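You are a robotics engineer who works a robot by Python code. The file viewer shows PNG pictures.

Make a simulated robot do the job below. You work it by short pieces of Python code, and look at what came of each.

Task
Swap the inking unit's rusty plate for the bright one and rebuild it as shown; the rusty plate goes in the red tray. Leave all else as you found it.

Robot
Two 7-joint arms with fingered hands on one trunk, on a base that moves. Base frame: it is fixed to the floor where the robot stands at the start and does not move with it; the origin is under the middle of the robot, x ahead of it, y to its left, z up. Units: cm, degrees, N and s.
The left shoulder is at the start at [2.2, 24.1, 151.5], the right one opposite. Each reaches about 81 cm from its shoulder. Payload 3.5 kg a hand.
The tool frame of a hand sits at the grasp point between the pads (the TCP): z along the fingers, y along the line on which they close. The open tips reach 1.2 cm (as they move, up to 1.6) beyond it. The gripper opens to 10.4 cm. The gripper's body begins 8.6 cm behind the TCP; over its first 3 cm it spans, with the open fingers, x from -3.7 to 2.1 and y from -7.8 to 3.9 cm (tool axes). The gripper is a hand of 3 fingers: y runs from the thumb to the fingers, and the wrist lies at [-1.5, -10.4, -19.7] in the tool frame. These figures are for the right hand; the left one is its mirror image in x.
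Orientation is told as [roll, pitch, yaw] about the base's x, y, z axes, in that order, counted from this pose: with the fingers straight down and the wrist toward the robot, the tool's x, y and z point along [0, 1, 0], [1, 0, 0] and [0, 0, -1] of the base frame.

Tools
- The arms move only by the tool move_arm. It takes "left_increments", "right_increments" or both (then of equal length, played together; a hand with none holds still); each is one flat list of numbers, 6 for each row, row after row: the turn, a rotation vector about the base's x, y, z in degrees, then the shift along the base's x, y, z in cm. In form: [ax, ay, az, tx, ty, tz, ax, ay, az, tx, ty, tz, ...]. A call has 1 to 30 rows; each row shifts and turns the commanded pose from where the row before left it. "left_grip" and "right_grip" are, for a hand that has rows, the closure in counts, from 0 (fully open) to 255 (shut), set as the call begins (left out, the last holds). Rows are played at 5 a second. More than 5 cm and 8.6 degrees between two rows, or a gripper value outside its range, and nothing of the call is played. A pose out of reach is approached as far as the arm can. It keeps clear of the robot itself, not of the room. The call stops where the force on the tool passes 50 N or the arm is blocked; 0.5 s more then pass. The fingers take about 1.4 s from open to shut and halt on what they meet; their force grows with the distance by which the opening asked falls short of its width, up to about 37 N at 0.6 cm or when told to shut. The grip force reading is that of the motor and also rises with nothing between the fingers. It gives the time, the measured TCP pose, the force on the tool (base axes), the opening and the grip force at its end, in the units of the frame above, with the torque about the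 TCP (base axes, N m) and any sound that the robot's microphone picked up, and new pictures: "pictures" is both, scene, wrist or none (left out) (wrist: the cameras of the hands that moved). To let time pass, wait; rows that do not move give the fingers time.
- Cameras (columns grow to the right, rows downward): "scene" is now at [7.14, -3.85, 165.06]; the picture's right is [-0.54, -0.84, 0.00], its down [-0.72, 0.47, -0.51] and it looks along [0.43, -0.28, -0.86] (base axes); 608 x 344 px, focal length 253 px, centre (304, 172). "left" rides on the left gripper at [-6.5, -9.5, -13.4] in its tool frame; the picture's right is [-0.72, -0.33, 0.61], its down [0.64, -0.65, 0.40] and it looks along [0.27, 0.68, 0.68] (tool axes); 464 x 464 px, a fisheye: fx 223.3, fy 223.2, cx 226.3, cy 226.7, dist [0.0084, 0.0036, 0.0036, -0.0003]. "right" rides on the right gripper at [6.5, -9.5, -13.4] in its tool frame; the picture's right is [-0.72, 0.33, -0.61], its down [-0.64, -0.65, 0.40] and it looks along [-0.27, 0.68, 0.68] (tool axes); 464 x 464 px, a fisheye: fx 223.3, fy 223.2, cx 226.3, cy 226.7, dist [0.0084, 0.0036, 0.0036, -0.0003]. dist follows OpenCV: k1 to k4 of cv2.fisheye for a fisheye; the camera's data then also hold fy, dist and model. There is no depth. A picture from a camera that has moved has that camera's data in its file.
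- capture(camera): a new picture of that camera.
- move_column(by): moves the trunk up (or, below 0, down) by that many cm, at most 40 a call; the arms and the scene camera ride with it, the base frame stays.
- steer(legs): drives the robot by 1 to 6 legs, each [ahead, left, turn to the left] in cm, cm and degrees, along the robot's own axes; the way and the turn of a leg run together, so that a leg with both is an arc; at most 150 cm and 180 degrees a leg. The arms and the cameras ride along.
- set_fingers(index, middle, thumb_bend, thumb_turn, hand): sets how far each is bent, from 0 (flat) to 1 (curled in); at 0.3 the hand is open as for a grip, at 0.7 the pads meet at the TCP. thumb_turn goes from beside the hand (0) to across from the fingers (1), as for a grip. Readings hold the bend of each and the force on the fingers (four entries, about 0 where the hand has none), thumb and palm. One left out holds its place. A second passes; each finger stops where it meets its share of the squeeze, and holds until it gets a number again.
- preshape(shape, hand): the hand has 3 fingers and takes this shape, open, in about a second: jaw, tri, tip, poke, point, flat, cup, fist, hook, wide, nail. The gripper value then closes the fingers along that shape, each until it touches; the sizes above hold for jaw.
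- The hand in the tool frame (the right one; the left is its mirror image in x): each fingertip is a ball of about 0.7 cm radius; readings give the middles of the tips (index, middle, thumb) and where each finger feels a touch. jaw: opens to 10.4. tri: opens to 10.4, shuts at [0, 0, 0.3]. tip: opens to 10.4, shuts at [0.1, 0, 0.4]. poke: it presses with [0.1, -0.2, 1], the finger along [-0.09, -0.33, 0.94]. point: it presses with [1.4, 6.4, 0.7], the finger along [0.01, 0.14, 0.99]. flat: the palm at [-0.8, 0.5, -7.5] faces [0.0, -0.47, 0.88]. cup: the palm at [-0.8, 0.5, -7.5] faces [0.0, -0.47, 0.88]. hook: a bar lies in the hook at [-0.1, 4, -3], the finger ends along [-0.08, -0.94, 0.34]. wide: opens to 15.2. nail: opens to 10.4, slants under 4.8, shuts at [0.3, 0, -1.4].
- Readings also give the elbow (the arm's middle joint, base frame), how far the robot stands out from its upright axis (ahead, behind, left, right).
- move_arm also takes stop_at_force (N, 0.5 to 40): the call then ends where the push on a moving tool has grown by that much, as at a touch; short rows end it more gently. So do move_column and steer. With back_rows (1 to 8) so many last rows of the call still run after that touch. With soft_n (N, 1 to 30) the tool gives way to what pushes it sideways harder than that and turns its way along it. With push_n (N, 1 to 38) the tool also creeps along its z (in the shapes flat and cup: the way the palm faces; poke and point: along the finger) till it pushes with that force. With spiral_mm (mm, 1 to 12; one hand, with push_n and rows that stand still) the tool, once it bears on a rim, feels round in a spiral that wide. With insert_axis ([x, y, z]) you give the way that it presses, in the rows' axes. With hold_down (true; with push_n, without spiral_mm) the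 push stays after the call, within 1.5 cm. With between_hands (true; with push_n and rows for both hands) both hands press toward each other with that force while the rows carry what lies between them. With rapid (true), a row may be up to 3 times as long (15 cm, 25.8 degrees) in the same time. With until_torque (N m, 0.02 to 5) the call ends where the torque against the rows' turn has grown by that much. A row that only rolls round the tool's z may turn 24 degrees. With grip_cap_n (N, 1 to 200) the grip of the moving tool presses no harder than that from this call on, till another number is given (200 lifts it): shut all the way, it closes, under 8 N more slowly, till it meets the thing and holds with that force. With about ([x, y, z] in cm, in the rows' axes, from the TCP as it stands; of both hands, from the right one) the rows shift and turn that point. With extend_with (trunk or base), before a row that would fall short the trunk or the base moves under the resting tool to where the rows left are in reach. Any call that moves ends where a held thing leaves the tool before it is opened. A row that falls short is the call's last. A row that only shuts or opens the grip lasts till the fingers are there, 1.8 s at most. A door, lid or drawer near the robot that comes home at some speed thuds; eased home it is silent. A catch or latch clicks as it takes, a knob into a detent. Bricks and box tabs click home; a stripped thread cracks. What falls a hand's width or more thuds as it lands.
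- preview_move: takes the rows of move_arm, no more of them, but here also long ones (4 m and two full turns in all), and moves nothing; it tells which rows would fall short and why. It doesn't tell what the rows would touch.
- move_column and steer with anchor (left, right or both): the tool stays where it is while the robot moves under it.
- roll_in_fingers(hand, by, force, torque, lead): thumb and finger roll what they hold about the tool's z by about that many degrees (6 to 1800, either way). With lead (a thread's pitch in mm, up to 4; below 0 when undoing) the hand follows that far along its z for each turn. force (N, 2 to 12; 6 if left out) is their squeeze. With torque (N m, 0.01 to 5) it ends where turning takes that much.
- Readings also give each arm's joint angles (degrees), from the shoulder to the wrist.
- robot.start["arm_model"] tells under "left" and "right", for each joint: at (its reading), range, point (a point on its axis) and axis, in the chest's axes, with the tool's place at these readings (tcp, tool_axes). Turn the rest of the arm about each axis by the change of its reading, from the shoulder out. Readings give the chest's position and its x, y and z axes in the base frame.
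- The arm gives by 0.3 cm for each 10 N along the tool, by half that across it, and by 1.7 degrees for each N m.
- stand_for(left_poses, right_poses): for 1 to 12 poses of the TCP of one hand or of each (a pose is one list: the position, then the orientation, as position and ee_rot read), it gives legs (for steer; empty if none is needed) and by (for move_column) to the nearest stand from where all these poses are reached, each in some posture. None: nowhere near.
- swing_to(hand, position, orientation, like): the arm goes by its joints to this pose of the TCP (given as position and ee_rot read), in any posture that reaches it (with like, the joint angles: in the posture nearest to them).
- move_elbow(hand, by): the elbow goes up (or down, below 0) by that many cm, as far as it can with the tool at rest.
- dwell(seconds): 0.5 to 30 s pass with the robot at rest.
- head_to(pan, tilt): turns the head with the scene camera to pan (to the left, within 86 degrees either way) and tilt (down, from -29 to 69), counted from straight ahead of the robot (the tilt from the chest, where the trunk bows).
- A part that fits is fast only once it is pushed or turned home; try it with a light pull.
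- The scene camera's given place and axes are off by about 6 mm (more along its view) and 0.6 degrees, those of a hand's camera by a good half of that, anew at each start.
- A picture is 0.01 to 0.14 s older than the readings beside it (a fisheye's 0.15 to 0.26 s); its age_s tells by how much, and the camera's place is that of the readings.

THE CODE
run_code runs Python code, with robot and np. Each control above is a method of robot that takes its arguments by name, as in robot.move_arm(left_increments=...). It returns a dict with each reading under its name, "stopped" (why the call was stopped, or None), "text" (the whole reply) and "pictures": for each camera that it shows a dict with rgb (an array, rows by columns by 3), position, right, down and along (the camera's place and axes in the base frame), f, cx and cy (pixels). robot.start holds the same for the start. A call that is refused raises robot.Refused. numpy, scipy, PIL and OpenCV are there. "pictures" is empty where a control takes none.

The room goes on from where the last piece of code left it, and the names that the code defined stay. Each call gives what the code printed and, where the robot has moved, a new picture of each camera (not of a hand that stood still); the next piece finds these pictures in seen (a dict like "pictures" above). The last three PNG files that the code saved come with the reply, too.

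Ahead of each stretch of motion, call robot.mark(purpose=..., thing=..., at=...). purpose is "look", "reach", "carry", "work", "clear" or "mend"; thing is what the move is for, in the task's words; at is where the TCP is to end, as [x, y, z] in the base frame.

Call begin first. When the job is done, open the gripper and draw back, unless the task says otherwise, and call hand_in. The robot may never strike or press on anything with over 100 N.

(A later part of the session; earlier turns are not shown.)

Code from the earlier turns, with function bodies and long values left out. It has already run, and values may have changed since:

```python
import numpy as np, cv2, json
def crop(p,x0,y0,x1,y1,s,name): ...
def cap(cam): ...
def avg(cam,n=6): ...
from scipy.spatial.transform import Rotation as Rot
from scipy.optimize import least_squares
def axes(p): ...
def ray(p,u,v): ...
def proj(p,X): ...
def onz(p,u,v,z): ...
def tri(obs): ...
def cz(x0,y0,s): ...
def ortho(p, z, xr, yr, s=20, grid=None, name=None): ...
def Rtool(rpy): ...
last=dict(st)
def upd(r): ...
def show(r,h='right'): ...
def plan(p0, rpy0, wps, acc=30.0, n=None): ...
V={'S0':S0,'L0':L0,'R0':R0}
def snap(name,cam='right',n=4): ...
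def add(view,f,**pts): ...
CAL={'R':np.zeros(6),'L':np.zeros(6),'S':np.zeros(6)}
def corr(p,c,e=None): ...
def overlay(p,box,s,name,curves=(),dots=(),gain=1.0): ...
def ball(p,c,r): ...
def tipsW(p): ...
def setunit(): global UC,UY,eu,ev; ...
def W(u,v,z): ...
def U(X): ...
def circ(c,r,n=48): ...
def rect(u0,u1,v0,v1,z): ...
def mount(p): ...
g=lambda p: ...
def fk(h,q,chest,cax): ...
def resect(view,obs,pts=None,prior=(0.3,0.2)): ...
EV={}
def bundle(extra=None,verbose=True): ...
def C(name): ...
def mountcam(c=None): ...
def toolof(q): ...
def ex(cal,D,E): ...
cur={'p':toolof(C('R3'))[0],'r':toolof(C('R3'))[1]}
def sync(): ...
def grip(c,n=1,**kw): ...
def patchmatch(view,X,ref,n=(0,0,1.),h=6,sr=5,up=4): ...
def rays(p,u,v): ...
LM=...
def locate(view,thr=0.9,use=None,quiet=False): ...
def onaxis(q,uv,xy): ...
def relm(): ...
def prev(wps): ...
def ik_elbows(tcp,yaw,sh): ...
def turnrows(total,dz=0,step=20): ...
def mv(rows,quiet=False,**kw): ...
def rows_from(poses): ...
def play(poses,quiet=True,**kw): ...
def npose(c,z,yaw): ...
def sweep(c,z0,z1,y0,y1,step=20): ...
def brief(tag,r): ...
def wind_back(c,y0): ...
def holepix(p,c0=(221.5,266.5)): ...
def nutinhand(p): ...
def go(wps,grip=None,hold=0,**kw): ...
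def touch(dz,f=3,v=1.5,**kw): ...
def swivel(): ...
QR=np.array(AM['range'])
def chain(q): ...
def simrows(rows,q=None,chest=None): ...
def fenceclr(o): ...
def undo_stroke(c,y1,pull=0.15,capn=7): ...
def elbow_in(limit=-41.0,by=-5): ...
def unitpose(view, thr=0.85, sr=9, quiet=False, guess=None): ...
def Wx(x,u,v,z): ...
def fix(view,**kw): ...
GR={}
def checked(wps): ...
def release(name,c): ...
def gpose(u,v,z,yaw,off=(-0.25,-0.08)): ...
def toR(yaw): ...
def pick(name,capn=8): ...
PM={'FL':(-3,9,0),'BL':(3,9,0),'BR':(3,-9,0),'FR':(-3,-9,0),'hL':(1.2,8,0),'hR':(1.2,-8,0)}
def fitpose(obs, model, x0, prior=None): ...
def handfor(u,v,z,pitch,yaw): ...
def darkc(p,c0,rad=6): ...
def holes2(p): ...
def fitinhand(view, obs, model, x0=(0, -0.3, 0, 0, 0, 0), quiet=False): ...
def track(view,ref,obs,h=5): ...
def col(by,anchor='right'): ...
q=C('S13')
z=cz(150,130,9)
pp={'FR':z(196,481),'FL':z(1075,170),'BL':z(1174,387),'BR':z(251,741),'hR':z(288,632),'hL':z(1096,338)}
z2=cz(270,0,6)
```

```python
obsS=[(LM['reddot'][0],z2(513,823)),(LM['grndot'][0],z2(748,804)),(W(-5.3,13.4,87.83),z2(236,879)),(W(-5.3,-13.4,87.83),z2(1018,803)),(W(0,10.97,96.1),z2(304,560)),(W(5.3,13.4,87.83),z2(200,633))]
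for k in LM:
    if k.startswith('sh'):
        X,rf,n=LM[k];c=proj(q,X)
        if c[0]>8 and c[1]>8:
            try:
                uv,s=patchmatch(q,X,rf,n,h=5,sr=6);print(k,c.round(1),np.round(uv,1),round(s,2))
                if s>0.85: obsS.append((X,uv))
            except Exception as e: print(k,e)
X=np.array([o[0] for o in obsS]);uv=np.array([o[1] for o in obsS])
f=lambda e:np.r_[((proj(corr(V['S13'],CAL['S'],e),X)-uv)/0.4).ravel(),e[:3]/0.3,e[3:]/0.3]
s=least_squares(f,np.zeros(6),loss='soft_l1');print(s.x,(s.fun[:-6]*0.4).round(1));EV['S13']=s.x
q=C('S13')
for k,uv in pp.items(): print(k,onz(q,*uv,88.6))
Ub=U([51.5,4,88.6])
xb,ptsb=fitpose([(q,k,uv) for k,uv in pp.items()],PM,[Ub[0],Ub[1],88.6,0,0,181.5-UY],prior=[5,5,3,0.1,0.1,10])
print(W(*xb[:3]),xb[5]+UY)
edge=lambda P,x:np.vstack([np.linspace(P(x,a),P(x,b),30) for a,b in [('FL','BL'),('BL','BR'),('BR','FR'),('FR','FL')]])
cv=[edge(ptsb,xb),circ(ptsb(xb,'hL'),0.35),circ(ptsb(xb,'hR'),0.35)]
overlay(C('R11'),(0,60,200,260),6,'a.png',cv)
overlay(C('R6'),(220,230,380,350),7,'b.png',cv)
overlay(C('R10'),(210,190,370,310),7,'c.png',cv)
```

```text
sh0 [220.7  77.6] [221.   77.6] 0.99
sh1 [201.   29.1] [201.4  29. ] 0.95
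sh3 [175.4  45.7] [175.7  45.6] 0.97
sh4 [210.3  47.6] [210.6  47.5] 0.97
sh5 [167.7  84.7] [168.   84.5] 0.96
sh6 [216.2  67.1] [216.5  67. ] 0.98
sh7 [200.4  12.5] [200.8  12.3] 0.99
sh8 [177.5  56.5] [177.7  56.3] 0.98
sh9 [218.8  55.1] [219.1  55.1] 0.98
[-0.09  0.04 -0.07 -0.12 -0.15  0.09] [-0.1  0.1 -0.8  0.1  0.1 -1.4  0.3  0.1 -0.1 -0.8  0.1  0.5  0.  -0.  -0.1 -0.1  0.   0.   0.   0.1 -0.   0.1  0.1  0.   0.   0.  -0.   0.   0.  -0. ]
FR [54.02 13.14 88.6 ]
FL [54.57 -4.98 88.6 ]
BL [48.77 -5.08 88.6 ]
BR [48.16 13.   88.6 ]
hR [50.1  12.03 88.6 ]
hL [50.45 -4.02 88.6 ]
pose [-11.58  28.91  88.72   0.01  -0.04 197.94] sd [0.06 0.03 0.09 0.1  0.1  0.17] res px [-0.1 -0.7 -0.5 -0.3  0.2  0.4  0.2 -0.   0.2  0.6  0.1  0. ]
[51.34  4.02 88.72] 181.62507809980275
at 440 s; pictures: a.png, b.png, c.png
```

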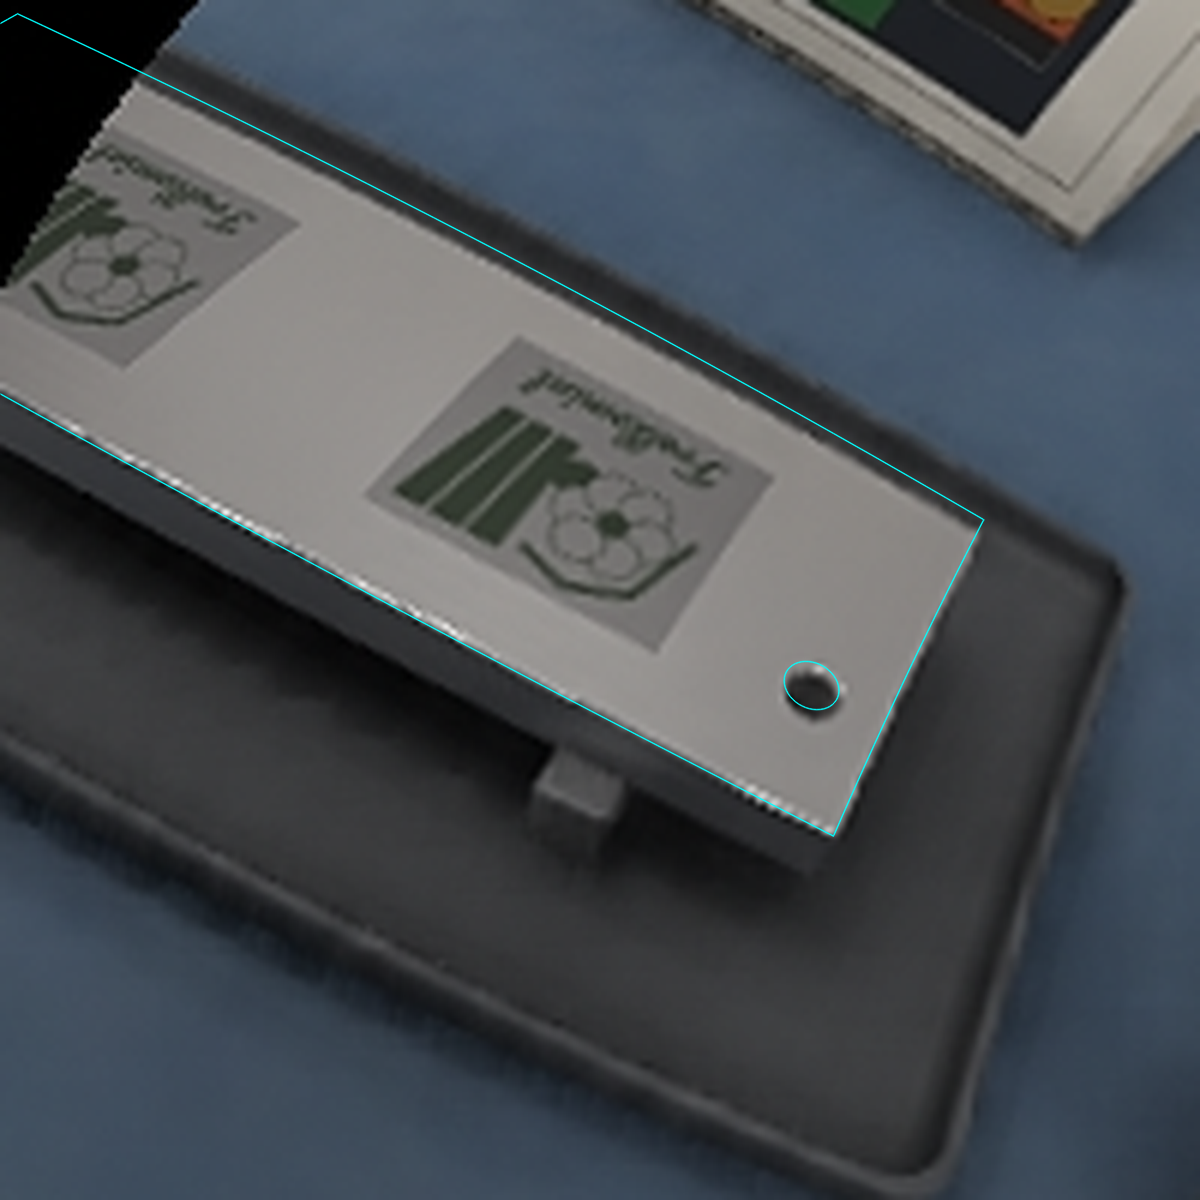

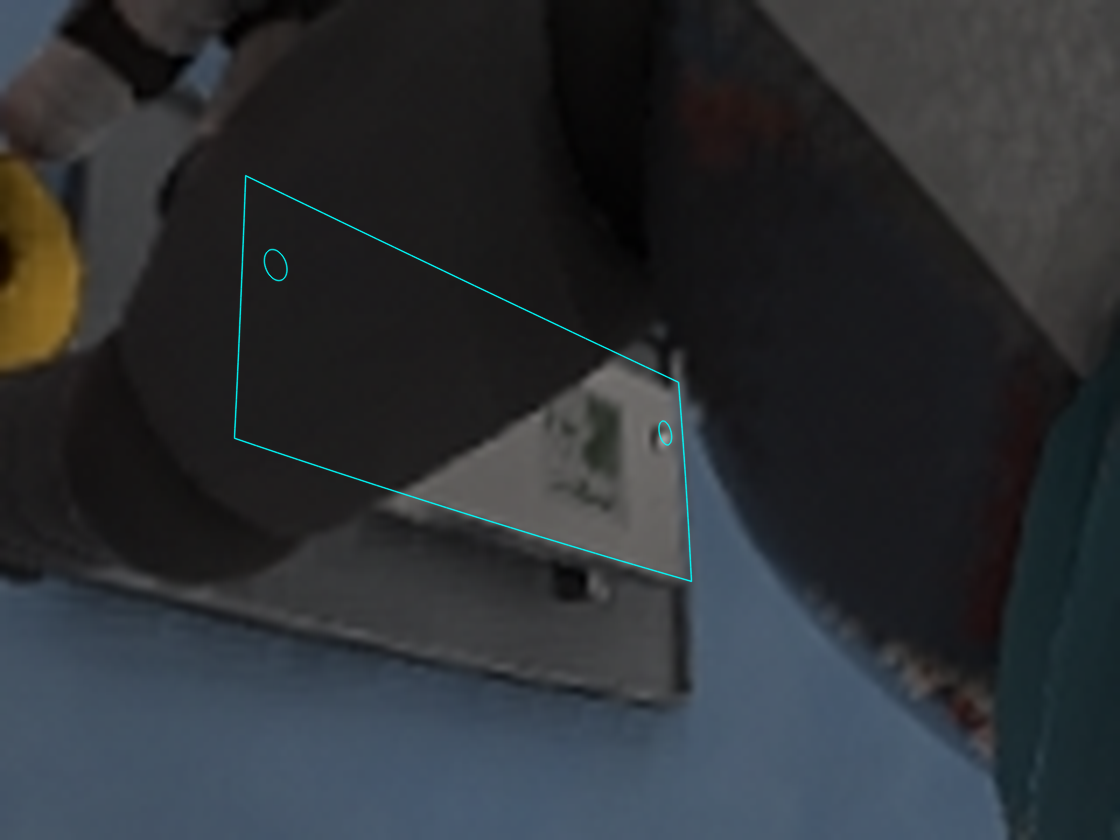

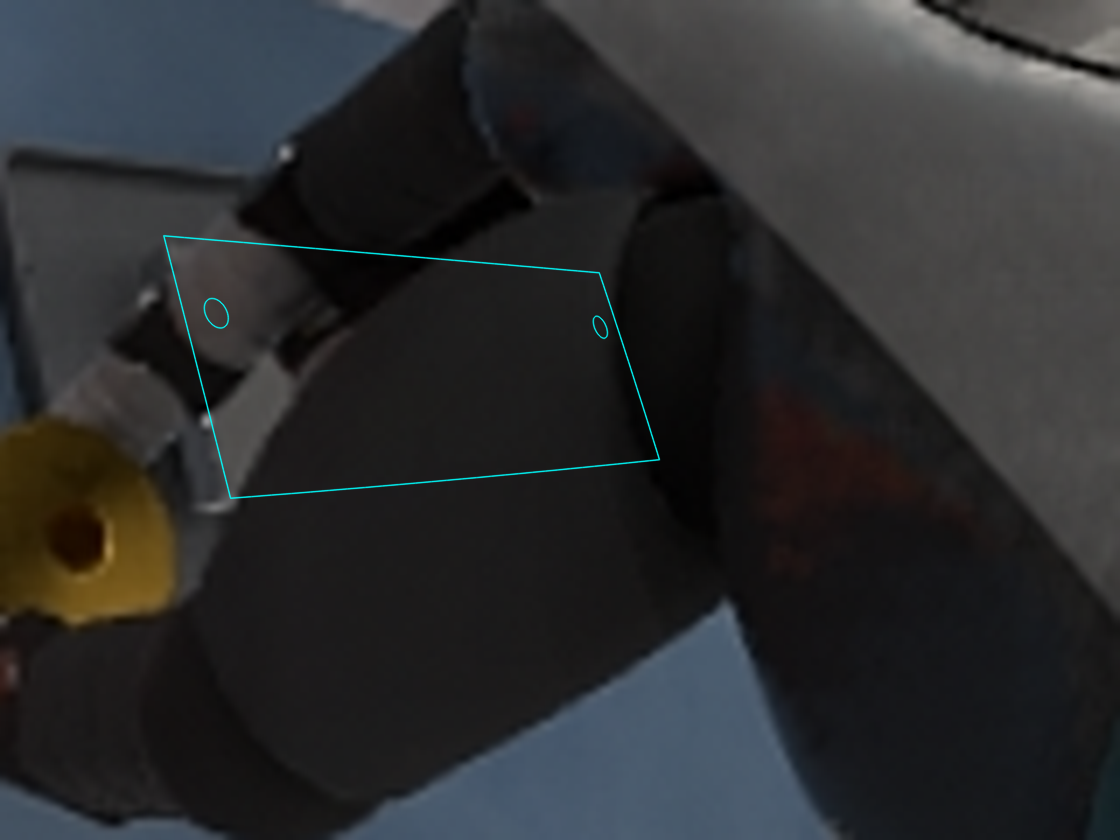

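```python
for k in GR:
    r_=GR[k]['r'];print(k,r_['chest position'],np.round(r_['chest axes'][0],3),r_['right_joint angles'],r_['right_elbow'],r_['right_opening'])
print(QR)
print(robot.stand_for(right_poses=[[51.3,4,88.2,0,0,181.5],[54.3,-27,88.9,0,0,UY]])['text'])
```

```text
spL [11.33, 1.77, 136.84] [ 0.98  0.17 -0.03] [6.4, 19.4, -19.6, 107.9, -7.6, -80.2, 49.8] [23.89, -29.71, 108.15] 1.33
spR [11.2, 1.71, 136.72] [ 0.98  0.17 -0.04] [-13.2, 27.5, 8.1, 113.9, -3.1, -80.5, 59.5] [15.8, -36.36, 109.94] 1.51
red [11.27, 1.71, 136.7] [ 0.98  0.17 -0.04] [-1.1, 27.8, -10.4, 116.6, 1.0, -80.3, 46.4] [21.3, -34.69, 109.74] 1.18
grn [11.29, 1.71, 136.65] [ 0.98  0.17 -0.04] [-12.6, 32.1, 4.0, 119.4, 9.8, -73.4, 39.7] [16.38, -38.18, 111.26] 1.46
ringG [11.3, 1.71, 136.65] [ 0.98  0.17 -0.04] [-12.8, 28.1, 2.9, 111.9, 6.1, -65.3, 37.9] [15.92, -36.36, 110.42] 4.15
ringR [11.3, 1.74, 136.83] [ 0.98  0.17 -0.04] [-3.8, 20.6, -7.1, 110.2, -4.1, -72.2, 41.5] [19.03, -31.63, 107.97] 3.88
mask [11.32, 1.74, 136.85] [ 0.98  0.17 -0.04] [-8.6, 23.4, -2.1, 109.6, 0.0, -66.9, 39.4] [17.13, -33.51, 108.77] 5.93
rusty [11.34, 1.78, 136.87] [ 0.98  0.17 -0.04] [-8.6, 21.9, -1.3, 108.0, -0.6, -65.3, 38.1] [17.18, -32.89, 108.68] 4.93
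rusty2 [11.39, 1.78, 136.91] [ 0.98  0.17 -0.04] [5.2, 24.2, -1.2, 94.7, 12.0, -74.6, 29.3] [23.93, -33.07, 109.44] 4.87
[[ -66.  170.]
 [ -23.  147.]
 [-147.  147.]
 [   2.  144.]
 [-164.  164.]
 [-115.  115.]
 [-172.  172.]]
legs: [[0.0, 7.5, 0.0]]
by: 0.0
at 440 s; pictures: scene
```

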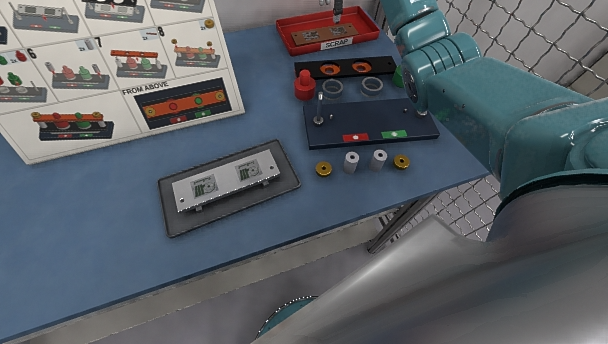

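```python
def chestat(z):
    t=(z-114.83)/(136.8-114.83);c=np.array([16.28,2.66,114.83])*(1-t)+np.array([11.3,1.75,136.8])*t
    pitch=10.27*(1-t)+2.2*t
    return c,Rot.from_euler('ZY',[10.1,pitch],degrees=True).as_matrix()
def ikall(p,rpy,c,M,n=40,seed=0):
    rng=np.random.default_rng(seed);pt=M.T@(np.array(p)-c);Rt=M.T@Rtool(rpy);out=[]
    for i in range(n):
        q0=QR[:,0]+(QR[:,1]-QR[:,0])*(0.15+0.7*rng.random(7))
        def f(q):
            _,_,pp,RR=chain(q);return np.r_[pp-pt,20*Rot.from_matrix(Rt@RR.T).as_rotvec()]
        s=least_squares(f,q0,bounds=(QR[:,0],QR[:,1]),max_nfev=60)
        if np.linalg.norm(s.fun)<0.05:
            m=np.minimum(s.x-QR[:,0],QR[:,1]-s.x).min();out.append((m,s.x,c+M@chain(s.x)[0][3]))
    return sorted(out,key=lambda t:-t[0])
np.set_printoptions(precision=1,suppress=True,linewidth=200)
for zc in (122,126,130,133,136):
    c,M=chestat(zc);o=ikall([51.3,4,88.2],[0,0,181.6],c,M,n=14)
    print(zc,len(o))
    for m,q_,e in o[:4]: print('   ',round(m,1),q_,e)
np.set_printoptions(precision=2,suppress=True,linewidth=200)
```

```text
122 6
    30.3 [  96.1    7.7 -116.7   70.1  -47.    81.1   58.6] [ 50.8 -17.1 119.6]
    27.4 [  88.8   10.4 -103.9   70.2  -58.8   87.6   63.7] [ 50.5 -18.4 116.4]
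    24.2 [ 85.4  11.1 -98.2  70.2 -63.7  90.8  65.4] [ 50.3 -18.8 115. ]
    22.3 [ 83.5  11.3 -95.   70.2 -66.4  92.7  66.3] [ 50.1 -18.9 114.1]
126 6
    29.0 [  86.1    6.  -111.7   61.4  -54.7   83.9   56.2] [ 49.2 -16.4 119.5]
    26.7 [  81.6    7.4 -102.8   61.4  -63.    88.3   58.8] [ 48.8 -17.1 117.6]
    26.2 [  81.     7.5 -101.7   61.4  -64.    88.8   59.1] [ 48.7 -17.2 117.3]
    21.6 [ 76.5   8.1 -93.   61.4 -71.9  93.4  61. ] [ 48.2 -17.5 115.4]
130 3
    24.8 [  73.5    3.   -99.2   49.5  110.7  -90.2 -127.3] [ 46.4 -15.2 118.5]
    21.9 [  83.7   -1.1 -124.8   49.4  -43.8   80.3   46.1] [ 47.3 -13.3 122.5]
    0.0 [  90.7   -8.3 -147.    49.5  -19.3   74.6   36.7] [ 46.9 -10.4 125.4]
133 3
    20.5 [ 66.7  -2.5 -92.7  36.  -77.7  92.9  45.7] [ 43.9 -12.6 119.2]
    12.1 [  78.7   -7.7 -134.9   36.   -34.4   81.2   37.9] [ 44.9 -10.5 123.3]
    12.1 [  57.6   -4.4  -63.1   36.    72.3 -102.9 -134.7] [ 42.1 -12.3 116.4]
136 0
at 440 s; pictures: none, as the robot has not moved
```

```python
robot.mark(purpose='reach',thing='bright plate',at=[51.3,4.0,88.2])
r=col(12.5)
print(r['right_position'],r['right_ee_rot'],r['right_joint angles'],r['chest axes'])
cur['p']=np.array([83.55,-31,95.45]) if np.linalg.norm(np.array(r['right_position'])-[83.5,-31,95.5])<0.4 else np.array(r['right_position'])
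def longrows(p0,r0,wps):
    rows=[];p=np.array(p0,float);y=r0[2]
    for w in wps:
        y1=y if w[1] is None else w[1][2]
        rows.append([0,0,(y1-y+180)%360-180,*(np.array(w[0])-p)]);p=np.array(w[0],float);y=y1
    return np.array(rows)
wps=[([74,-23,101],[0,0,20],20,5),([60,-8,101],[0,0,100],22,5),([51.3,4,96],[0,0,181.6],20,0),([51.3,4,88.2],None,5,0)]
print(robot.preview_move(right_increments=longrows(cur['p'],cur['r'],wps).ravel().tolist())['text'])
rows=plan(cur['p'],cur['r'],wps);o=simrows(rows);print(len(rows),fenceclr(o));print(o[::3].round(0))
```

```text
column t 442.5 pos [83.53, -30.96, 95.34] rot [-0.2, -0.1, -4.9] F [0.8, 0.5, 0.3] M [-0.02, 0.03, -0.01] open 6.93 ff [0.1, 0.1, 0.0, 0.0, 0.0, 0.0] touch None elbow [45.33, -29.29, 113.56] j6 -61.5 out 48.6 []
    None [12.98, 2.07, 127.03] []
[83.53, -30.96, 95.34] [-0.2, -0.1, -4.9] [60.1, 25.1, -9.1, 42.7, 19.9, -61.5, 2.8] [[0.9813, 0.1742, -0.0819], [-0.1748, 0.9846, 0.0], [0.0806, 0.0143, 0.9966]]
every row is in reach
right fingertips at the last pose, as now bent (base frame): [[47.2, 3.3, 87.8], [47.2, 5.0, 87.8], [55.5, 4.2, 87.9]]
42 14.91285474915395
[[  45.  -30.  113.   73.  -31.  115.   58.   26.   -9.   47.   21.  -64.    2.]
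 [  41.  -32.  109.   67.  -29.  119.   47.   29.   -7.   75.   30.  -78.   -2.]
 [  40.  -33.  108.   64.  -27.  120.   42.   30.   -7.   89.   39.  -86.   -8.]
 [  39.  -33.  108.   63.  -27.  121.   41.   31.   -8.   90.   49.  -88.  -20.]
 [  40.  -32.  107.   63.  -25.  121.   42.   30.  -10.   92.   60.  -93.  -34.]
 [  40.  -31.  108.   63.  -22.  121.   44.   28.  -14.   92.   68.  -98.  -46.]
 [  41.  -30.  108.   64.  -19.  120.   46.   25.  -19.   90.   72. -103.  -55.]
 [  42.  -28.  108.   64.  -15.  120.   48.   22.  -23.   87.   75. -107.  -65.]
 [  43.  -25.  109.   65.  -11.  119.   51.   18.  -29.   82.   77. -112.  -76.]
 [  44.  -22.  110.   64.   -5.  118.   56.   14.  -40.   76.   81. -115.  -89.]
 [  46.  -20.  112.   63.    2.  116.   62.   10.  -54.   70.   86. -114. -102.]
 [  46.  -17.  113.   62.    6.  115.   65.    6.  -62.   66.   88. -115. -111.]
 [  45.  -17.  112.   62.    6.  112.   64.    5.  -63.   63.   85. -112. -115.]
 [  45.  -16.  112.   62.    6.  110.   62.    4.  -65.   59.   83. -109. -119.]]
at 442 s; pictures: scene, left
```

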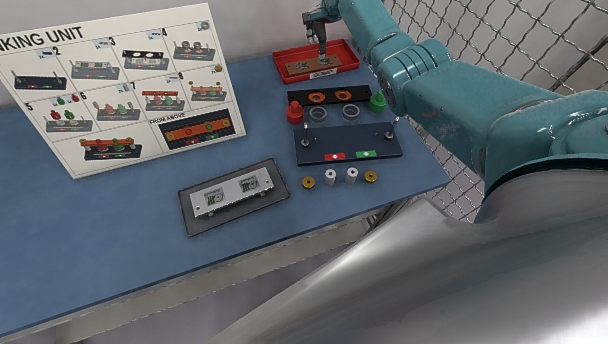

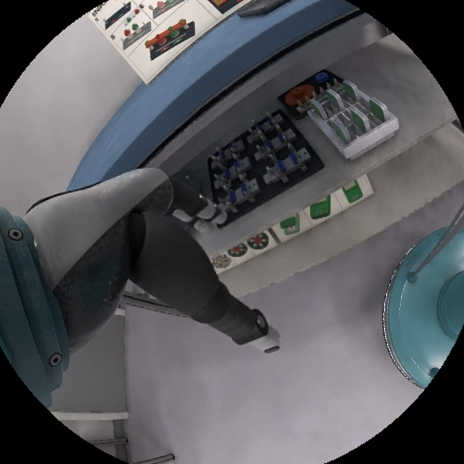

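```python
cur['p']=np.array([83.5,-31,95.45]);cur['r']=np.array([0,0,-5.])
wps=[([74,-23,101],[0,0,20],20,5),([60,-8,100.5],[0,0,100],22,5),([51.3,4,92.5],[0,0,181.6],20,0)]
r=go(wps,grip=70,hold=2)
print(r['right_joint angles'])
p=snap('R54');snap('S14','scene')
q=C('R54');overlay(q,(60,100,380,400),4,'a.png',cv)
```

```text
go(36 rows) t 450.2 pos [51.4, 4.04, 92.43] rot [0.0, -0.1, -178.4] F [-0.44, 0.24, -0.76] M [-0.02, -0.01, 0.03] open 7.47 ff [0.1, 0.1, 0.0, 0.1, 0.1, 0.0] touch None elbow [46.83, -17.89, 115.53] j6 -102.8 out 32.4 []
   reading-cmd [ 0.1   0.04 -0.07] [ 0.  -0.1  0. ] U(reading) [-11.53  28.95  92.43] stopped None []
[71.3, 7.7, -79.4, 62.0, 99.2, -102.8, -116.2]
at 450 s; pictures: scene, right, a.png
```

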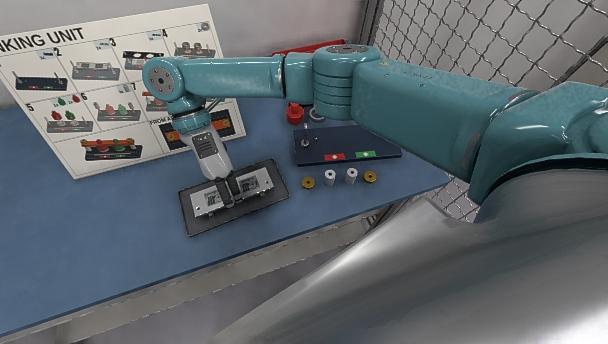

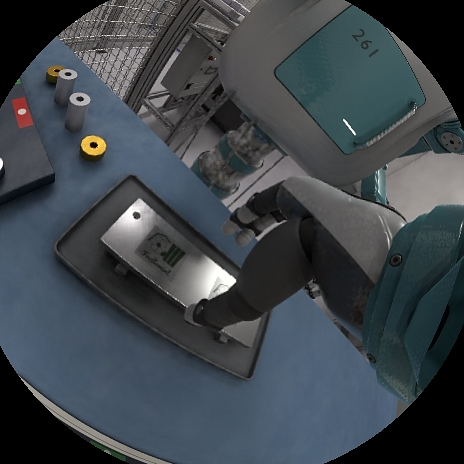

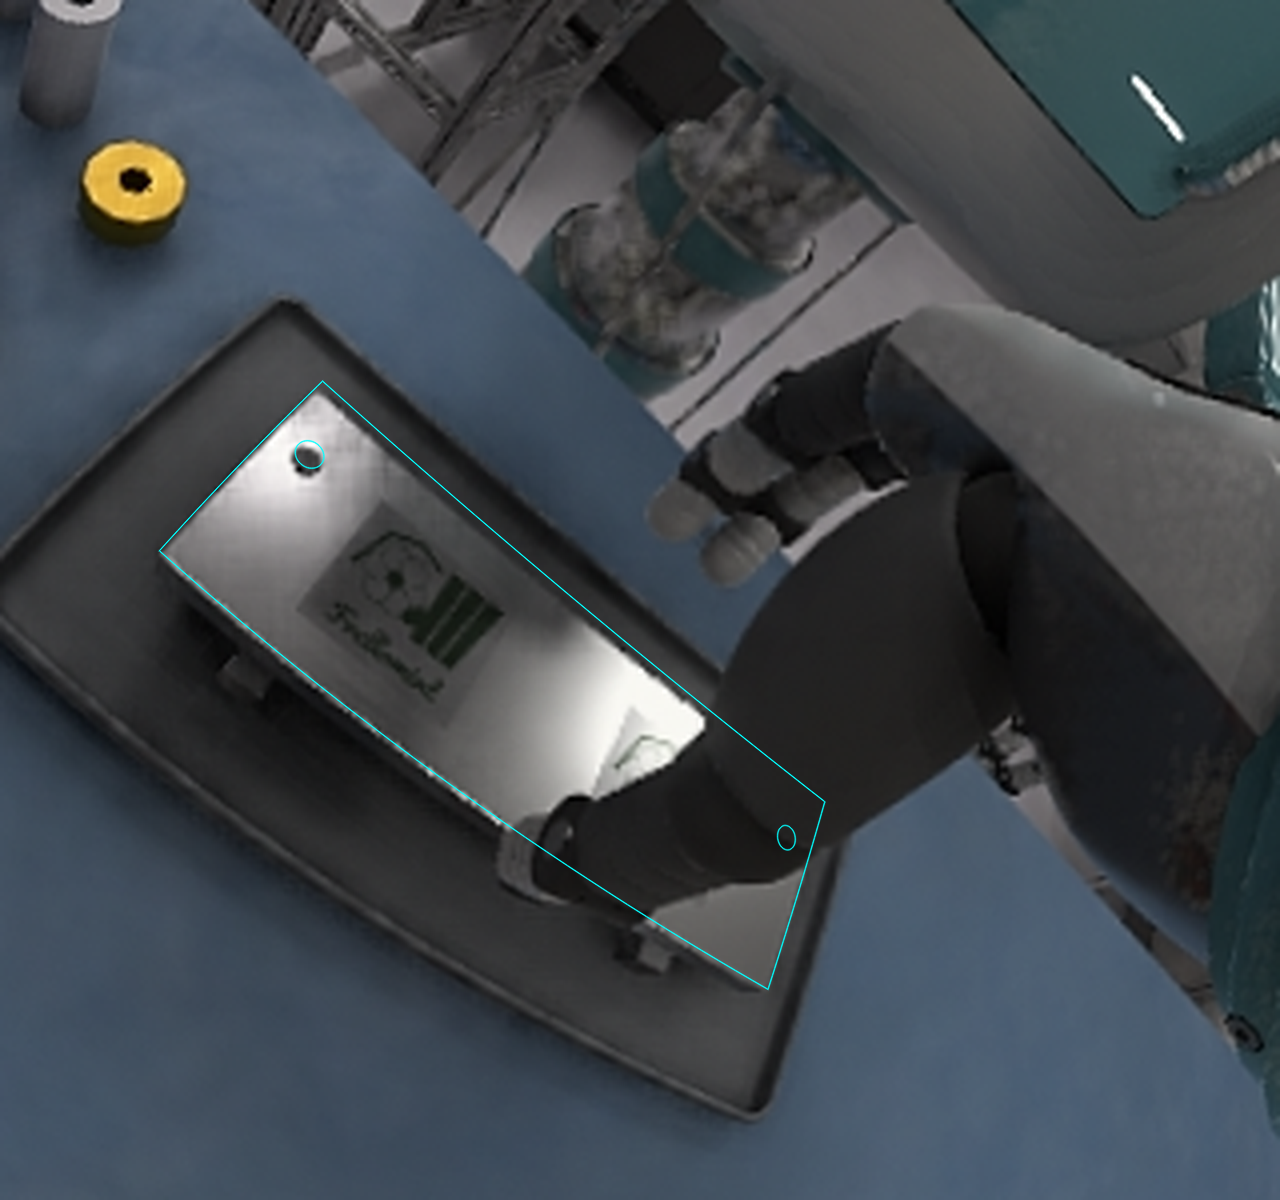

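```python
crop(V['R54'],90,185,170,265,14,'a.png');crop(V['R54'],200,300,280,370,14,'b.png')
print(last['right_fingertips'])
```

```text
[[0.57, 4.37, 0.4], [-1.12, 4.46, 0.47], [0.02, -4.45, 0.36]]
at 450 s; pictures: a.png, b.png
```

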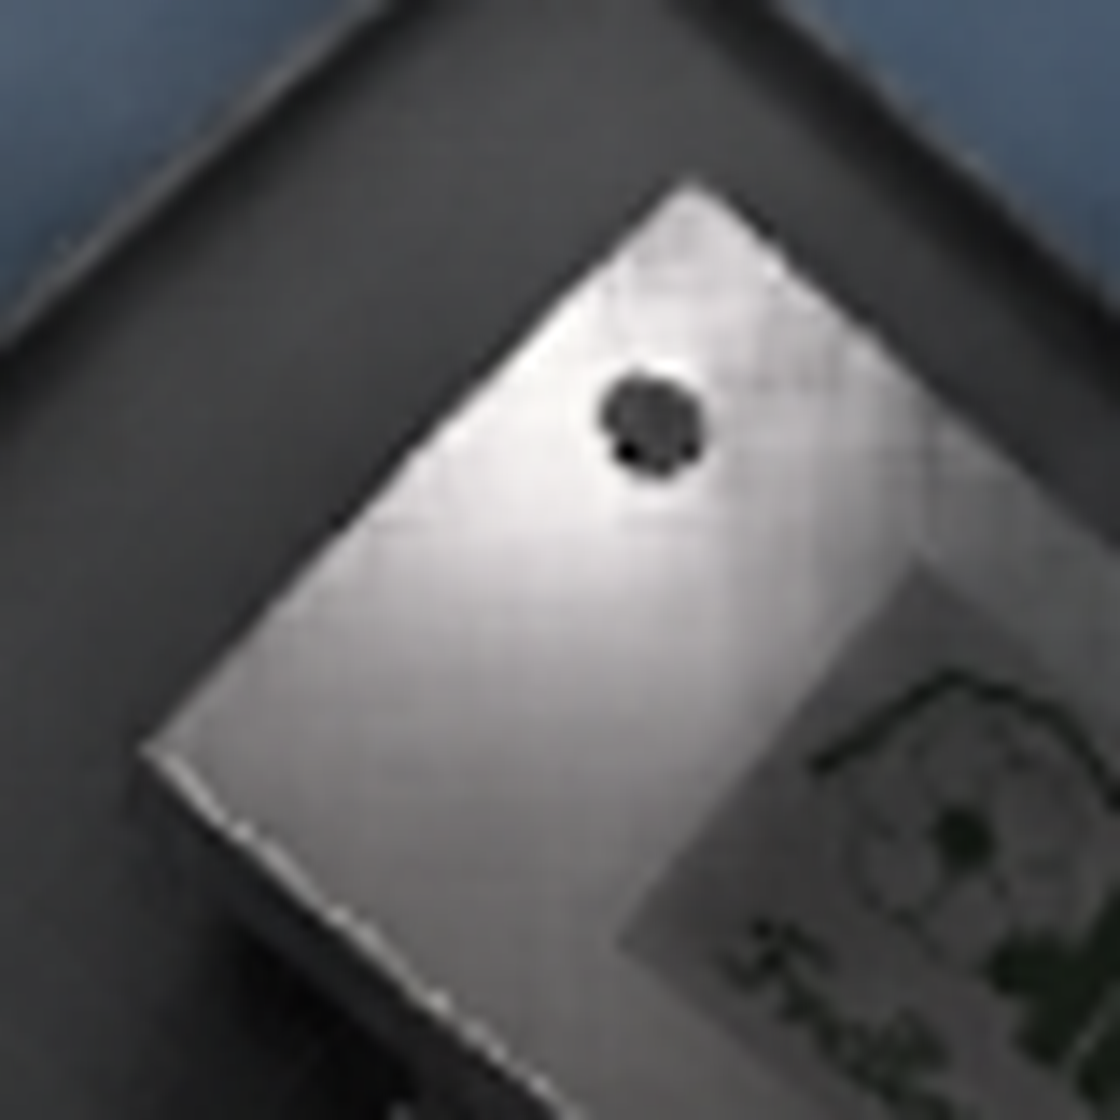

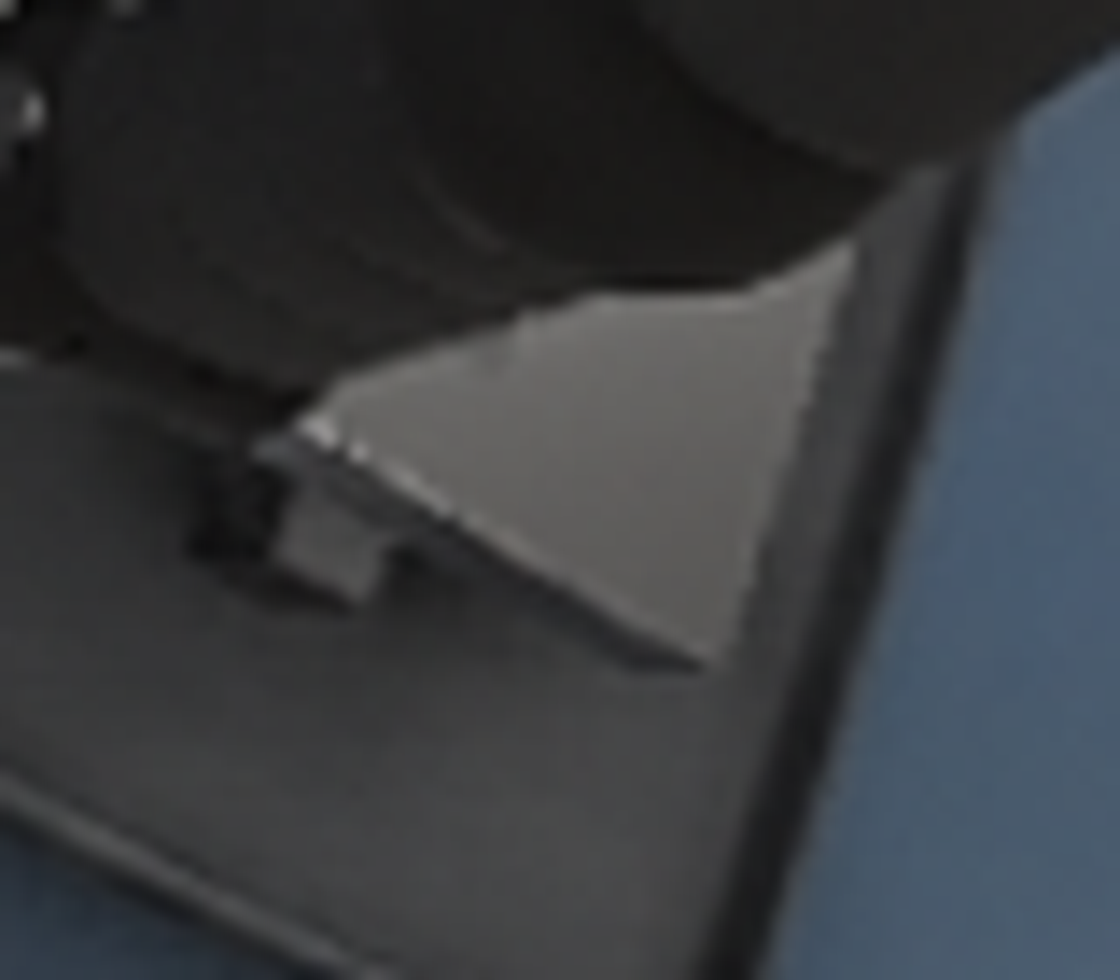

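```python
za=cz(90,185,14);zb=cz(200,300,14)
ob={'FL':za(137,750),'BL':za(690,174),'hL':za(653,424),'FR':zb(728,670)}
ob={k:np.array(v) for k,v in ob.items()}
for wd in (3.0,2.95,2.9):
    PMw={k:((np.sign(v[0])*wd,v[1],0) if k[0]!='h' else v) for k,v in PM.items()}
    fitinhand('R54',ob,PMw,x0=(0,0,-3.8,0,0,0))
    print('  level:',end=' ')
    x,P=fitpose([(C('R54'),k,uv) for k,uv in ob.items()],PMw,xb,prior=[5,5,3,0.1,0.1,10]);print('    ',W(*x[:3]),x[5]+UY)
    ob11={'FL':cz(0,60,6)(980,530),'BL':cz(0,60,6)(835,833),'hL':cz(0,60,6)(813,690)}
    x,P=fitpose([(C('R54'),k,uv) for k,uv in ob.items()]+[(C('R11'),k,np.array(uv)) for k,uv in ob11.items()]+[(C('S13'),k,np.array(uv)) for k,uv in pp.items()],PMw,xb,prior=[5,5,3,0.1,0.1,10]);print('    all',W(*x[:3]),x[5]+UY)
```

```text
R54 x,y,top,roll(left up +),pitch,yaw [-0.19  0.   -3.81  0.82  3.7   0.29] res [ 0.  -0.   0.  -0.  -0.1  0.   0.   0. ]
  level: pose [-11.54  28.99  88.6   -0.09   0.04 198.12] sd [0.03 0.02 0.04 0.1  0.1  0.13] res px [-0.4  0.9  0.6 -0.7  0.1 -0.2 -0.4 -0.1]
     [51.4   4.08 88.6 ] 181.807338241987
pose [-11.52  28.94  88.6   -0.2   -0.07 198.06] sd [0.01 0.01 0.02 0.08 0.1  0.08] res px [-0.9  0.4  0.2 -1.  -0.3 -0.5 -0.8 -0.2 -0.1 -1.3 -0.6  0.6 -0.6 -0.5 -0.  -0.6 -0.7 -0.2  0.1  0.5  0.3 -0.1  0.3  0.5 -0.   0.1]
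    all [51.4   4.03 88.6 ] 181.7430501946176
R54 x,y,top,roll(left up +),pitch,yaw [-0.18 -0.02 -3.78  0.3   1.95  0.04] res [ 0.  0.  0.  0. -0. -0.  0.  0.]
  level: pose [-11.5   29.    88.64  -0.05   0.01 198.04] sd [0.03 0.02 0.04 0.1  0.1  0.13] res px [-0.2  0.5  0.3 -0.4  0.1 -0.2 -0.3 -0. ]
     [51.45  4.08 88.64] 181.72980159304166
pose [-11.51  28.94  88.59  -0.18  -0.04 197.98] sd [0.01 0.01 0.02 0.08 0.1  0.08] res px [-0.5  0.  -0.1 -0.7 -0.3 -0.5 -0.8 -0.5 -0.2 -0.9 -0.5  0.1 -0.6 -0.4  0.1 -0.5 -0.5  0.  -0.   0.3  0.3 -0.4  0.3  0.5 -0.   0.1]
    all [51.41  4.03 88.59] 181.67100206158042
R54 x,y,top,roll(left up +),pitch,yaw [-0.17 -0.03 -3.76 -0.41 -0.16 -0.25] res [ 0.   0.  -0.   0.  -0.  -0.1 -0.   0. ]
  level: pose [-11.46  29.02  88.68  -0.01  -0.02 197.96] sd [0.03 0.02 0.04 0.1  0.1  0.13] res px [ 0.   0.2  0.  -0.1  0.  -0.1 -0.1  0. ]
     [51.49  4.09 88.68] 181.65105804302323
pose [-11.5   28.94  88.58  -0.16  -0.01 197.91] sd [0.01 0.01 0.02 0.08 0.1  0.08] res px [-0.2 -0.4 -0.3 -0.3 -0.3 -0.4 -0.8 -0.7 -0.4 -0.5 -0.3 -0.4 -0.7 -0.4  0.1 -0.3 -0.4  0.2 -0.1  0.1  0.2 -0.7  0.3  0.4 -0.   0.1]
    all [51.42  4.03 88.58] 181.59862310602693
at 450 s; pictures: none, as the robot has not moved
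```

```python
PMb={k:((np.sign(v[0])*2.9,v[1],0) if k[0]!='h' else v) for k,v in PM.items()}
p0=np.array([51.3,4.03,88.25]);r0=np.array([0,0,181.55])
seat=gpose(0,0,91.3,UY,(-0.14,-0.1));print(seat,U(seat))
wA=[([51.3,4.03,93],None,6,2),([51.5,0,97],[0,0,110],18,4),([52,-8,99.3],[0,0,30],18,4),([*seat[:2],99.3],[0,0,UY],16,3),(seat,None,8,0)]
rows0=plan(cur['p'],cur['r'],[(p0,r0,6,0)]);o0=simrows(rows0)
rows=plan(p0,r0,wA);o=simrows(rows,q=o0[-1,6:]);print(len(rows),fenceclr(o));print(o[::3].round(0));print(o[-1].round(0))
print(robot.preview_move(right_increments=longrows(cur['p'],cur['r'],[(p0,r0,6,0)]+wA).ravel().tolist())['text'])
print(swivel())
```

```text
[ 54.47 -26.88  91.3 ] [ 0.1   0.14 91.3 ]
55 -1.6038600725695886
[[  46.  -17.  114.   62.    6.  109.   69.    6.  -81.   57.   97. -100. -120.]
 [  47.  -18.  116.   62.    5.  113.   72.    9.  -79.   64.  100. -103. -115.]
 [  47.  -20.  115.   62.    3.  113.   70.   13.  -77.   68.  101.  -99. -106.]
 [  47.  -23.  115.   62.    1.  114.   69.   17.  -75.   74.  102.  -95.  -97.]
 [  46.  -26.  115.   61.   -2.  115.   68.   23.  -72.   81.  102.  -88.  -84.]
 [  46.  -29.  115.   60.   -5.  115.   66.   29.  -70.   88.  100.  -82.  -73.]
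 [  45.  -32.  115.   59.   -7.  116.   65.   34.  -69.   95.   98.  -76.  -61.]
 [  44.  -34.  115.   57.   -9.  117.   63.   39.  -68.  102.   94.  -70.  -49.]
 [  43.  -36.  115.   55.  -11.  117.   62.   44.  -68.  109.   88.  -64.  -35.]
 [  41.  -38.  115.   53.  -13.  117.   60.   48.  -67.  115.   80.  -61.  -20.]
 [  40.  -40.  116.   50.  -14.  118.   58.   52.  -66.  122.   68.  -59.   -0.]
 [  39.  -41.  116.   48.  -15.  118.   56.   55.  -64.  128.   57.  -62.   20.]
 [  38.  -42.  116.   46.  -16.  119.   53.   58.  -62.  133.   47.  -67.   36.]
 [  37.  -43.  116.   44.  -16.  119.   51.   59.  -61.  137.   40.  -75.   51.]
 [  35.  -45.  117.   43.  -18.  119.   48.   63.  -59.  139.   36.  -80.   63.]
 [  33.  -47.  119.   43.  -21.  119.   45.   72.  -56.  140.   35.  -81.   75.]
 [  31.  -49.  121.   44.  -24.  119.   43.   77.  -54.  138.   35.  -83.   85.]
 [  30.  -49.  121.   44.  -25.  115.   38.   78.  -58.  134.   28.  -77.   89.]
 [  30.  -48.  119.   44.  -25.  111.   34.   75.  -61.  130.   22.  -74.   91.]]
[ 30. -48. 119.  44. -25. 111.  34.  75. -61. 130.  22. -74.  91.]
every row is in reach
right fingertips at the last pose, as now bent (base frame): [[58.9, -27.5, 90.9], [58.5, -29.1, 90.9], [50.2, -25.6, 91.0]]
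(array([ 19.12, -21.24, 127.06]), np.float64(71.9841267557328), np.float64(-7.234313373513769))
at 450 s; pictures: scene
```

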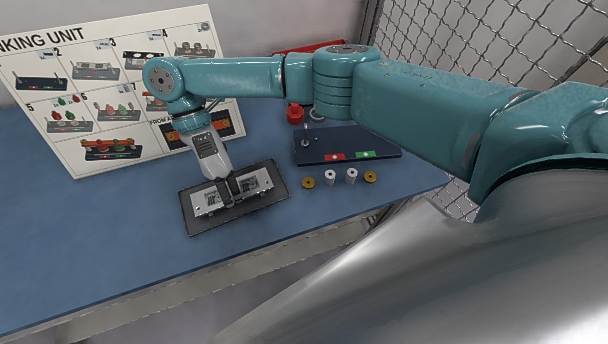

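```python
def simelbow(q,by,chest=None):
    M=np.array(last['chest axes']).T;c=np.array(last['chest position'] if chest is None else chest);q=np.array(q,float)
    pts,_,p,R=chain(q);z0=(c+M@pts[3])[2]
    for k in range(400):
        pts,axs,pp,RR=chain(q);J=np.vstack([np.cross(axs,pp-pts).T,axs.T*20]);n=np.linalg.svd(J)[2][-1]
        dz=(M@(chain(q+n*0.5)[0][3]-pts[3]))[2];n=n*np.sign(dz)*np.sign(by)
        e=np.r_[p-pp,20*Rot.from_matrix(R@RR.T).as_rotvec()];q=q+n*0.7+np.degrees(np.linalg.pinv(J)@e)
        if abs((c+M@chain(q)[0][3])[2]-z0)>=abs(by) or (q<QR[:,0]).any() or (q>QR[:,1]).any(): break
    return q,c+M@chain(q)[0][3]
mid=np.array([53.5,-4,98.3]);ym=-5
wA=[([51.3,4.03,92.5],None,6,2),([52.3,1,95.5],[0,0,95],22,3),(mid,[0,0,ym],22,0)]
rows=plan(p0,r0,wA);o=simrows(rows,q=o0[-1,6:]);print(len(rows),fenceclr(o),np.abs(rows[:,2]).max());print(o[::4].round(0));print(o[-1].round(0))
wB=[([*seat[:2],98.6],[0,0,UY],16,2.5),(seat,None,8,0)]
for by in (-8,-11,-14):
    q1,e1=simelbow(o[-1,6:],by);rb=plan(mid,[0,0,ym],wB);o2=simrows(rb,q=q1);print(by,q1.round(0),e1.round(0),len(rb),fenceclr(o2));print(o2[::4].round(0));print(o2[-1].round(0))
```

```text
50 10.842822477746267 7.199316254210277
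[[  46.  -17.  114.   62.    6.  109.   69.    6.  -81.   57.   97. -100. -120.]
 [  47.  -19.  115.   62.    4.  112.   71.   10.  -78.   64.  100. -101. -111.]
 [  47.  -22.  115.   62.    2.  113.   69.   15.  -75.   70.  101.  -95. -100.]
 [  46.  -25.  114.   61.   -1.  113.   67.   21.  -73.   77.  101.  -88.  -87.]
 [  46.  -28.  114.   60.   -4.  114.   65.   26.  -71.   85.   99.  -81.  -74.]
 [  45.  -30.  114.   59.   -6.  114.   64.   32.  -70.   93.   96.  -73.  -60.]
 [  44.  -33.  114.   57.   -8.  115.   62.   37.  -69.  100.   90.  -66.  -45.]
 [  43.  -35.  114.   55.  -10.  115.   61.   41.  -69.  107.   81.  -61.  -27.]
 [  42.  -36.  114.   52.  -10.  116.   59.   44.  -68.  114.   69.  -59.   -7.]
 [  41.  -37.  114.   50.  -11.  116.   56.   45.  -67.  119.   57.  -61.   12.]
 [  41.  -37.  112.   47.  -10.  116.   53.   44.  -65.  125.   42.  -70.   35.]
 [  41.  -34.  110.   44.   -8.  117.   50.   39.  -63.  130.   27.  -92.   63.]
 [  41.  -31.  109.   43.   -5.  118.   50.   31.  -63.  128.   20. -110.   80.]]
[  41.  -31.  109.   43.   -4.  118.   50.   31.  -63.  128.   19. -112.   81.]
-8 [  36.   22.  -48.  128.    6. -115.   64.] [ 37. -28. 104.] 13 1.2126138622526383
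[[  37.  -29.  104.   43.   -5.  118.   35.   24.  -47.  129.    7. -115.   64.]
 [  32.  -38.  106.   44.  -16.  118.   24.   42.  -30.  137.   17. -108.   64.]
 [  26.  -46.  111.   44.  -25.  117.    4.   59.  -10.  136.   26.  -91.   66.]
 [  24.  -45.  109.   44.  -25.  111.   -1.   56.  -15.  130.   17.  -82.   66.]]
[ 24. -45. 109.  44. -25. 111.  -1.  56. -15. 130.  17. -82.  66.]
-11 [  36.   22.  -48.  128.    6. -115.   64.] [ 37. -28. 104.] 13 1.2126138622526383
[[  37.  -29.  104.   43.   -5.  118.   35.   24.  -47.  129.    7. -115.   64.]
 [  32.  -38.  106.   44.  -16.  118.   24.   42.  -30.  137.   17. -108.   64.]
 [  26.  -46.  111.   44.  -25.  117.    4.   59.  -10.  136.   26.  -91.   66.]
 [  24.  -45.  109.   44.  -25.  111.   -1.   56.  -15.  130.   17.  -82.   66.]]
[ 24. -45. 109.  44. -25. 111.  -1.  56. -15. 130.  17. -82.  66.]
-14 [  36.   22.  -48.  128.    6. -115.   64.] [ 37. -28. 104.] 13 1.2126138622526383
[[  37.  -29.  104.   43.   -5.  118.   35.   24.  -47.  129.    7. -115.   64.]
 [  32.  -38.  106.   44.  -16.  118.   24.   42.  -30.  137.   17. -108.   64.]
 [  26.  -46.  111.   44.  -25.  117.    4.   59.  -10.  136.   26.  -91.   66.]
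 [  24.  -45.  109.   44.  -25.  111.   -1.   56.  -15.  130.   17.  -82.   66.]]
[ 24. -45. 109.  44. -25. 111.  -1.  56. -15. 130.  17. -82.  66.]
at 450 s; pictures: none, as the robot has not moved
```

```python
def track(q,p,R,c,M):
    pt=M.T@(p-c);Rt=M.T@R;q=np.array(q,float)
    for it in range(6):
        pts,axs,pp,RR=chain(q);J=np.vstack([np.cross(axs,pp-pts).T,axs.T*20]);e=np.r_[pt-pp,20*Rot.from_matrix(Rt@RR.T).as_rotvec()]
        q=np.clip(q+np.degrees(np.linalg.pinv(J)@e),QR[:,0],QR[:,1])
    return q
def withchest(c,M,fn):
    old=(last['chest position'],last['chest axes']);last['chest position']=c;last['chest axes']=M.T
    try: return fn()
    finally: last['chest position'],last['chest axes']=old
for mid,ym,dzc in [(np.array([53.5,-1,91.0]),UY,9),(np.array([54,-3,91.0]),UY,9),(np.array([54,-3,91.0]),10,9)]:
    wA=[([51.3,4.03,90.6],None,6,1),([52.3,2.5,91],[0,0,90],24,2),(mid,[0,0,ym],24,0)]
    rows=plan(p0,r0,wA);o=simrows(rows,q=o0[-1,6:]);print('A',len(rows),round(fenceclr(o),1),np.abs(rows[:,2]).max(),o[-1].round(0))
    q=o[-1,6:]
    for zc in np.linspace(127,127+dzc,10):
        c,M=chestat(zc);q=track(q,mid+[0,0,zc-127],Rtool([0,0,ym]),c,M)
    print(' col',q.round(0),(c+M@chain(q)[0][3]).round(0))
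    for by in (0,-5,-9):
        q1,e1=withchest(c,M,lambda:simelbow(q,by)) if by else (q,c+M@chain(q)[0][3])
        rb=plan(mid+[0,0,dzc],[0,0,ym],[([*seat[:2],98.6],[0,0,UY],16,2.5),(seat,None,8,0)]);o2=withchest(c,M,lambda:simrows(rb,q=q1))
        print('  ',by,q1.round(0),e1.round(0),len(rb),round(fenceclr(o2),1),o2[-1].round(0))
```

```text
A 66 13.2 7.956788859097298 [  37.  -25.  103.   43.    1.  111.   36.   18.  -60.  114.   -1. -110.   82.]
 col [  36.   18.  -59.  112.    1. -109.   81.] [ 36. -26. 112.]
   0 [  36.   18.  -59.  112.    1. -109.   81.] [ 36. -26. 112.] 14 0.2 [ 27. -46. 120.  44. -25. 111.  11.  60. -44. 114.  10. -67.  83.]
   -5 [  16.   -0.  -35.  112.  -26. -103.   52.] [ 26. -18. 107.] 14 11.0 [ 18. -35. 109.  44. -25. 111.  -8.  26.  -2. 114.   2. -71.  40.]
   -9 [  12.   -6.  -31.  112.  -31. -100.   46.] [ 24. -16. 107.] 14 14.3 [ 17. -32. 107.  44. -25. 111.  -8.  19.   3. 114.   0. -71.  32.]
A 63 12.7 7.966479164220562 [  37.  -27.  103.   44.   -1.  111.   36.   22.  -59.  116.    1. -109.   81.]
 col [  35.   22.  -58.  114.    2. -108.   81.] [ 36. -27. 112.]
   0 [  35.   22.  -58.  114.    2. -108.   81.] [ 36. -27. 112.] 14 0.2 [ 27. -46. 120.  44. -25. 111.  12.  60. -45. 114.  10. -67.  83.]
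   -5 [  18.    6.  -36.  114.  -19. -104.   55.] [ 28. -21. 107.] 14 8.4 [ 19. -37. 110.  44. -25. 111.  -8.  32.  -7. 114.   4. -71.  47.]
   -9 [ 11.  -5. -27. 114. -30. -98.  43.] [ 24. -17. 107.] 14 15.1 [ 17. -31. 107.  44. -25. 111.  -8.  17.   4. 114.  -0. -71.  30.]
A 59 12.2 7.898652170021664 [ 37. -33. 105.  44.  -6. 111.  37.  33. -60. 122.  12. -90.  65.]
 col [ 37.  33. -60. 119.  14. -89.  64.] [ 36. -33. 115.]
   0 [ 37.  33. -60. 119.  14. -89.  64.] [ 36. -33. 115.] 14 0.1 [ 27. -46. 121.  44. -25. 111.  15.  62. -49. 114.  10. -66.  85.]
   -5 [ 22.  22. -42. 119.   4. -92.  46.] [ 31. -29. 110.] 14 4.3 [ 21. -41. 113.  44. -25. 111.  -5.  43. -17. 114.   6. -70.  60.]
   -9 [  8.  -2. -20. 119. -12. -89.  16.] [ 23. -19. 106.] 14 19.3 [ 17. -27. 106.  44. -25. 111.  -7.   9.  10. 114.  -2. -71.  21.]
at 450 s; pictures: none, as the robot has not moved
```

```python
r=go([(p0,r0,5,0)],hold=1,stop_at_force=6)
r=pick('bright',24)
p=V['Rg_bright'];crop(p,110,150,330,350,6,'a.png')
print(holes2(p))
```

```text
go(6 rows) t 452.2 pos [51.3, 4.04, 88.21] rot [0.0, -0.1, -178.4] F [0.9, -0.2, 0.0] M [-0.03, -0.01, 0.02] open 7.47 ff [0.0, 0.0, 0.0, 0.0, 0.0, 0.1] touch None elbow [46.04, -16.4, 113.92] j6 -100.0 out 31.0 []
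   reading-cmd [ 0.    0.01 -0.04] [ 0.   -0.1   0.05] U(reading) [-11.63  28.92  88.21] stopped None []
grip bright t 453.8 pos [51.31, 4.05, 88.23] rot [0.0, -0.1, -178.5] F [-0.6, 0.14, 0.0] M [-0.01, 0.01, -0.02] open 5.21 ff [9.7, 4.5, 0.0, 0.1, 13.9, 0.0] touch [[0.6, 2.81, 0.41], [-1.15, 2.82, 0.43], [-0.05, -3.05, 0.32]] elbow [46.04, -16.4, 113.92] j6 -99.9 out 31.0 []
   tips [[0.6, 3.21, 0.48], [-1.15, 3.33, 0.4], [0.0, -3.51, 0.37]]
(array([153.48, 190.2 ]), array([284.6, 304.1]))
at 454 s; pictures: scene, right, a.png
```

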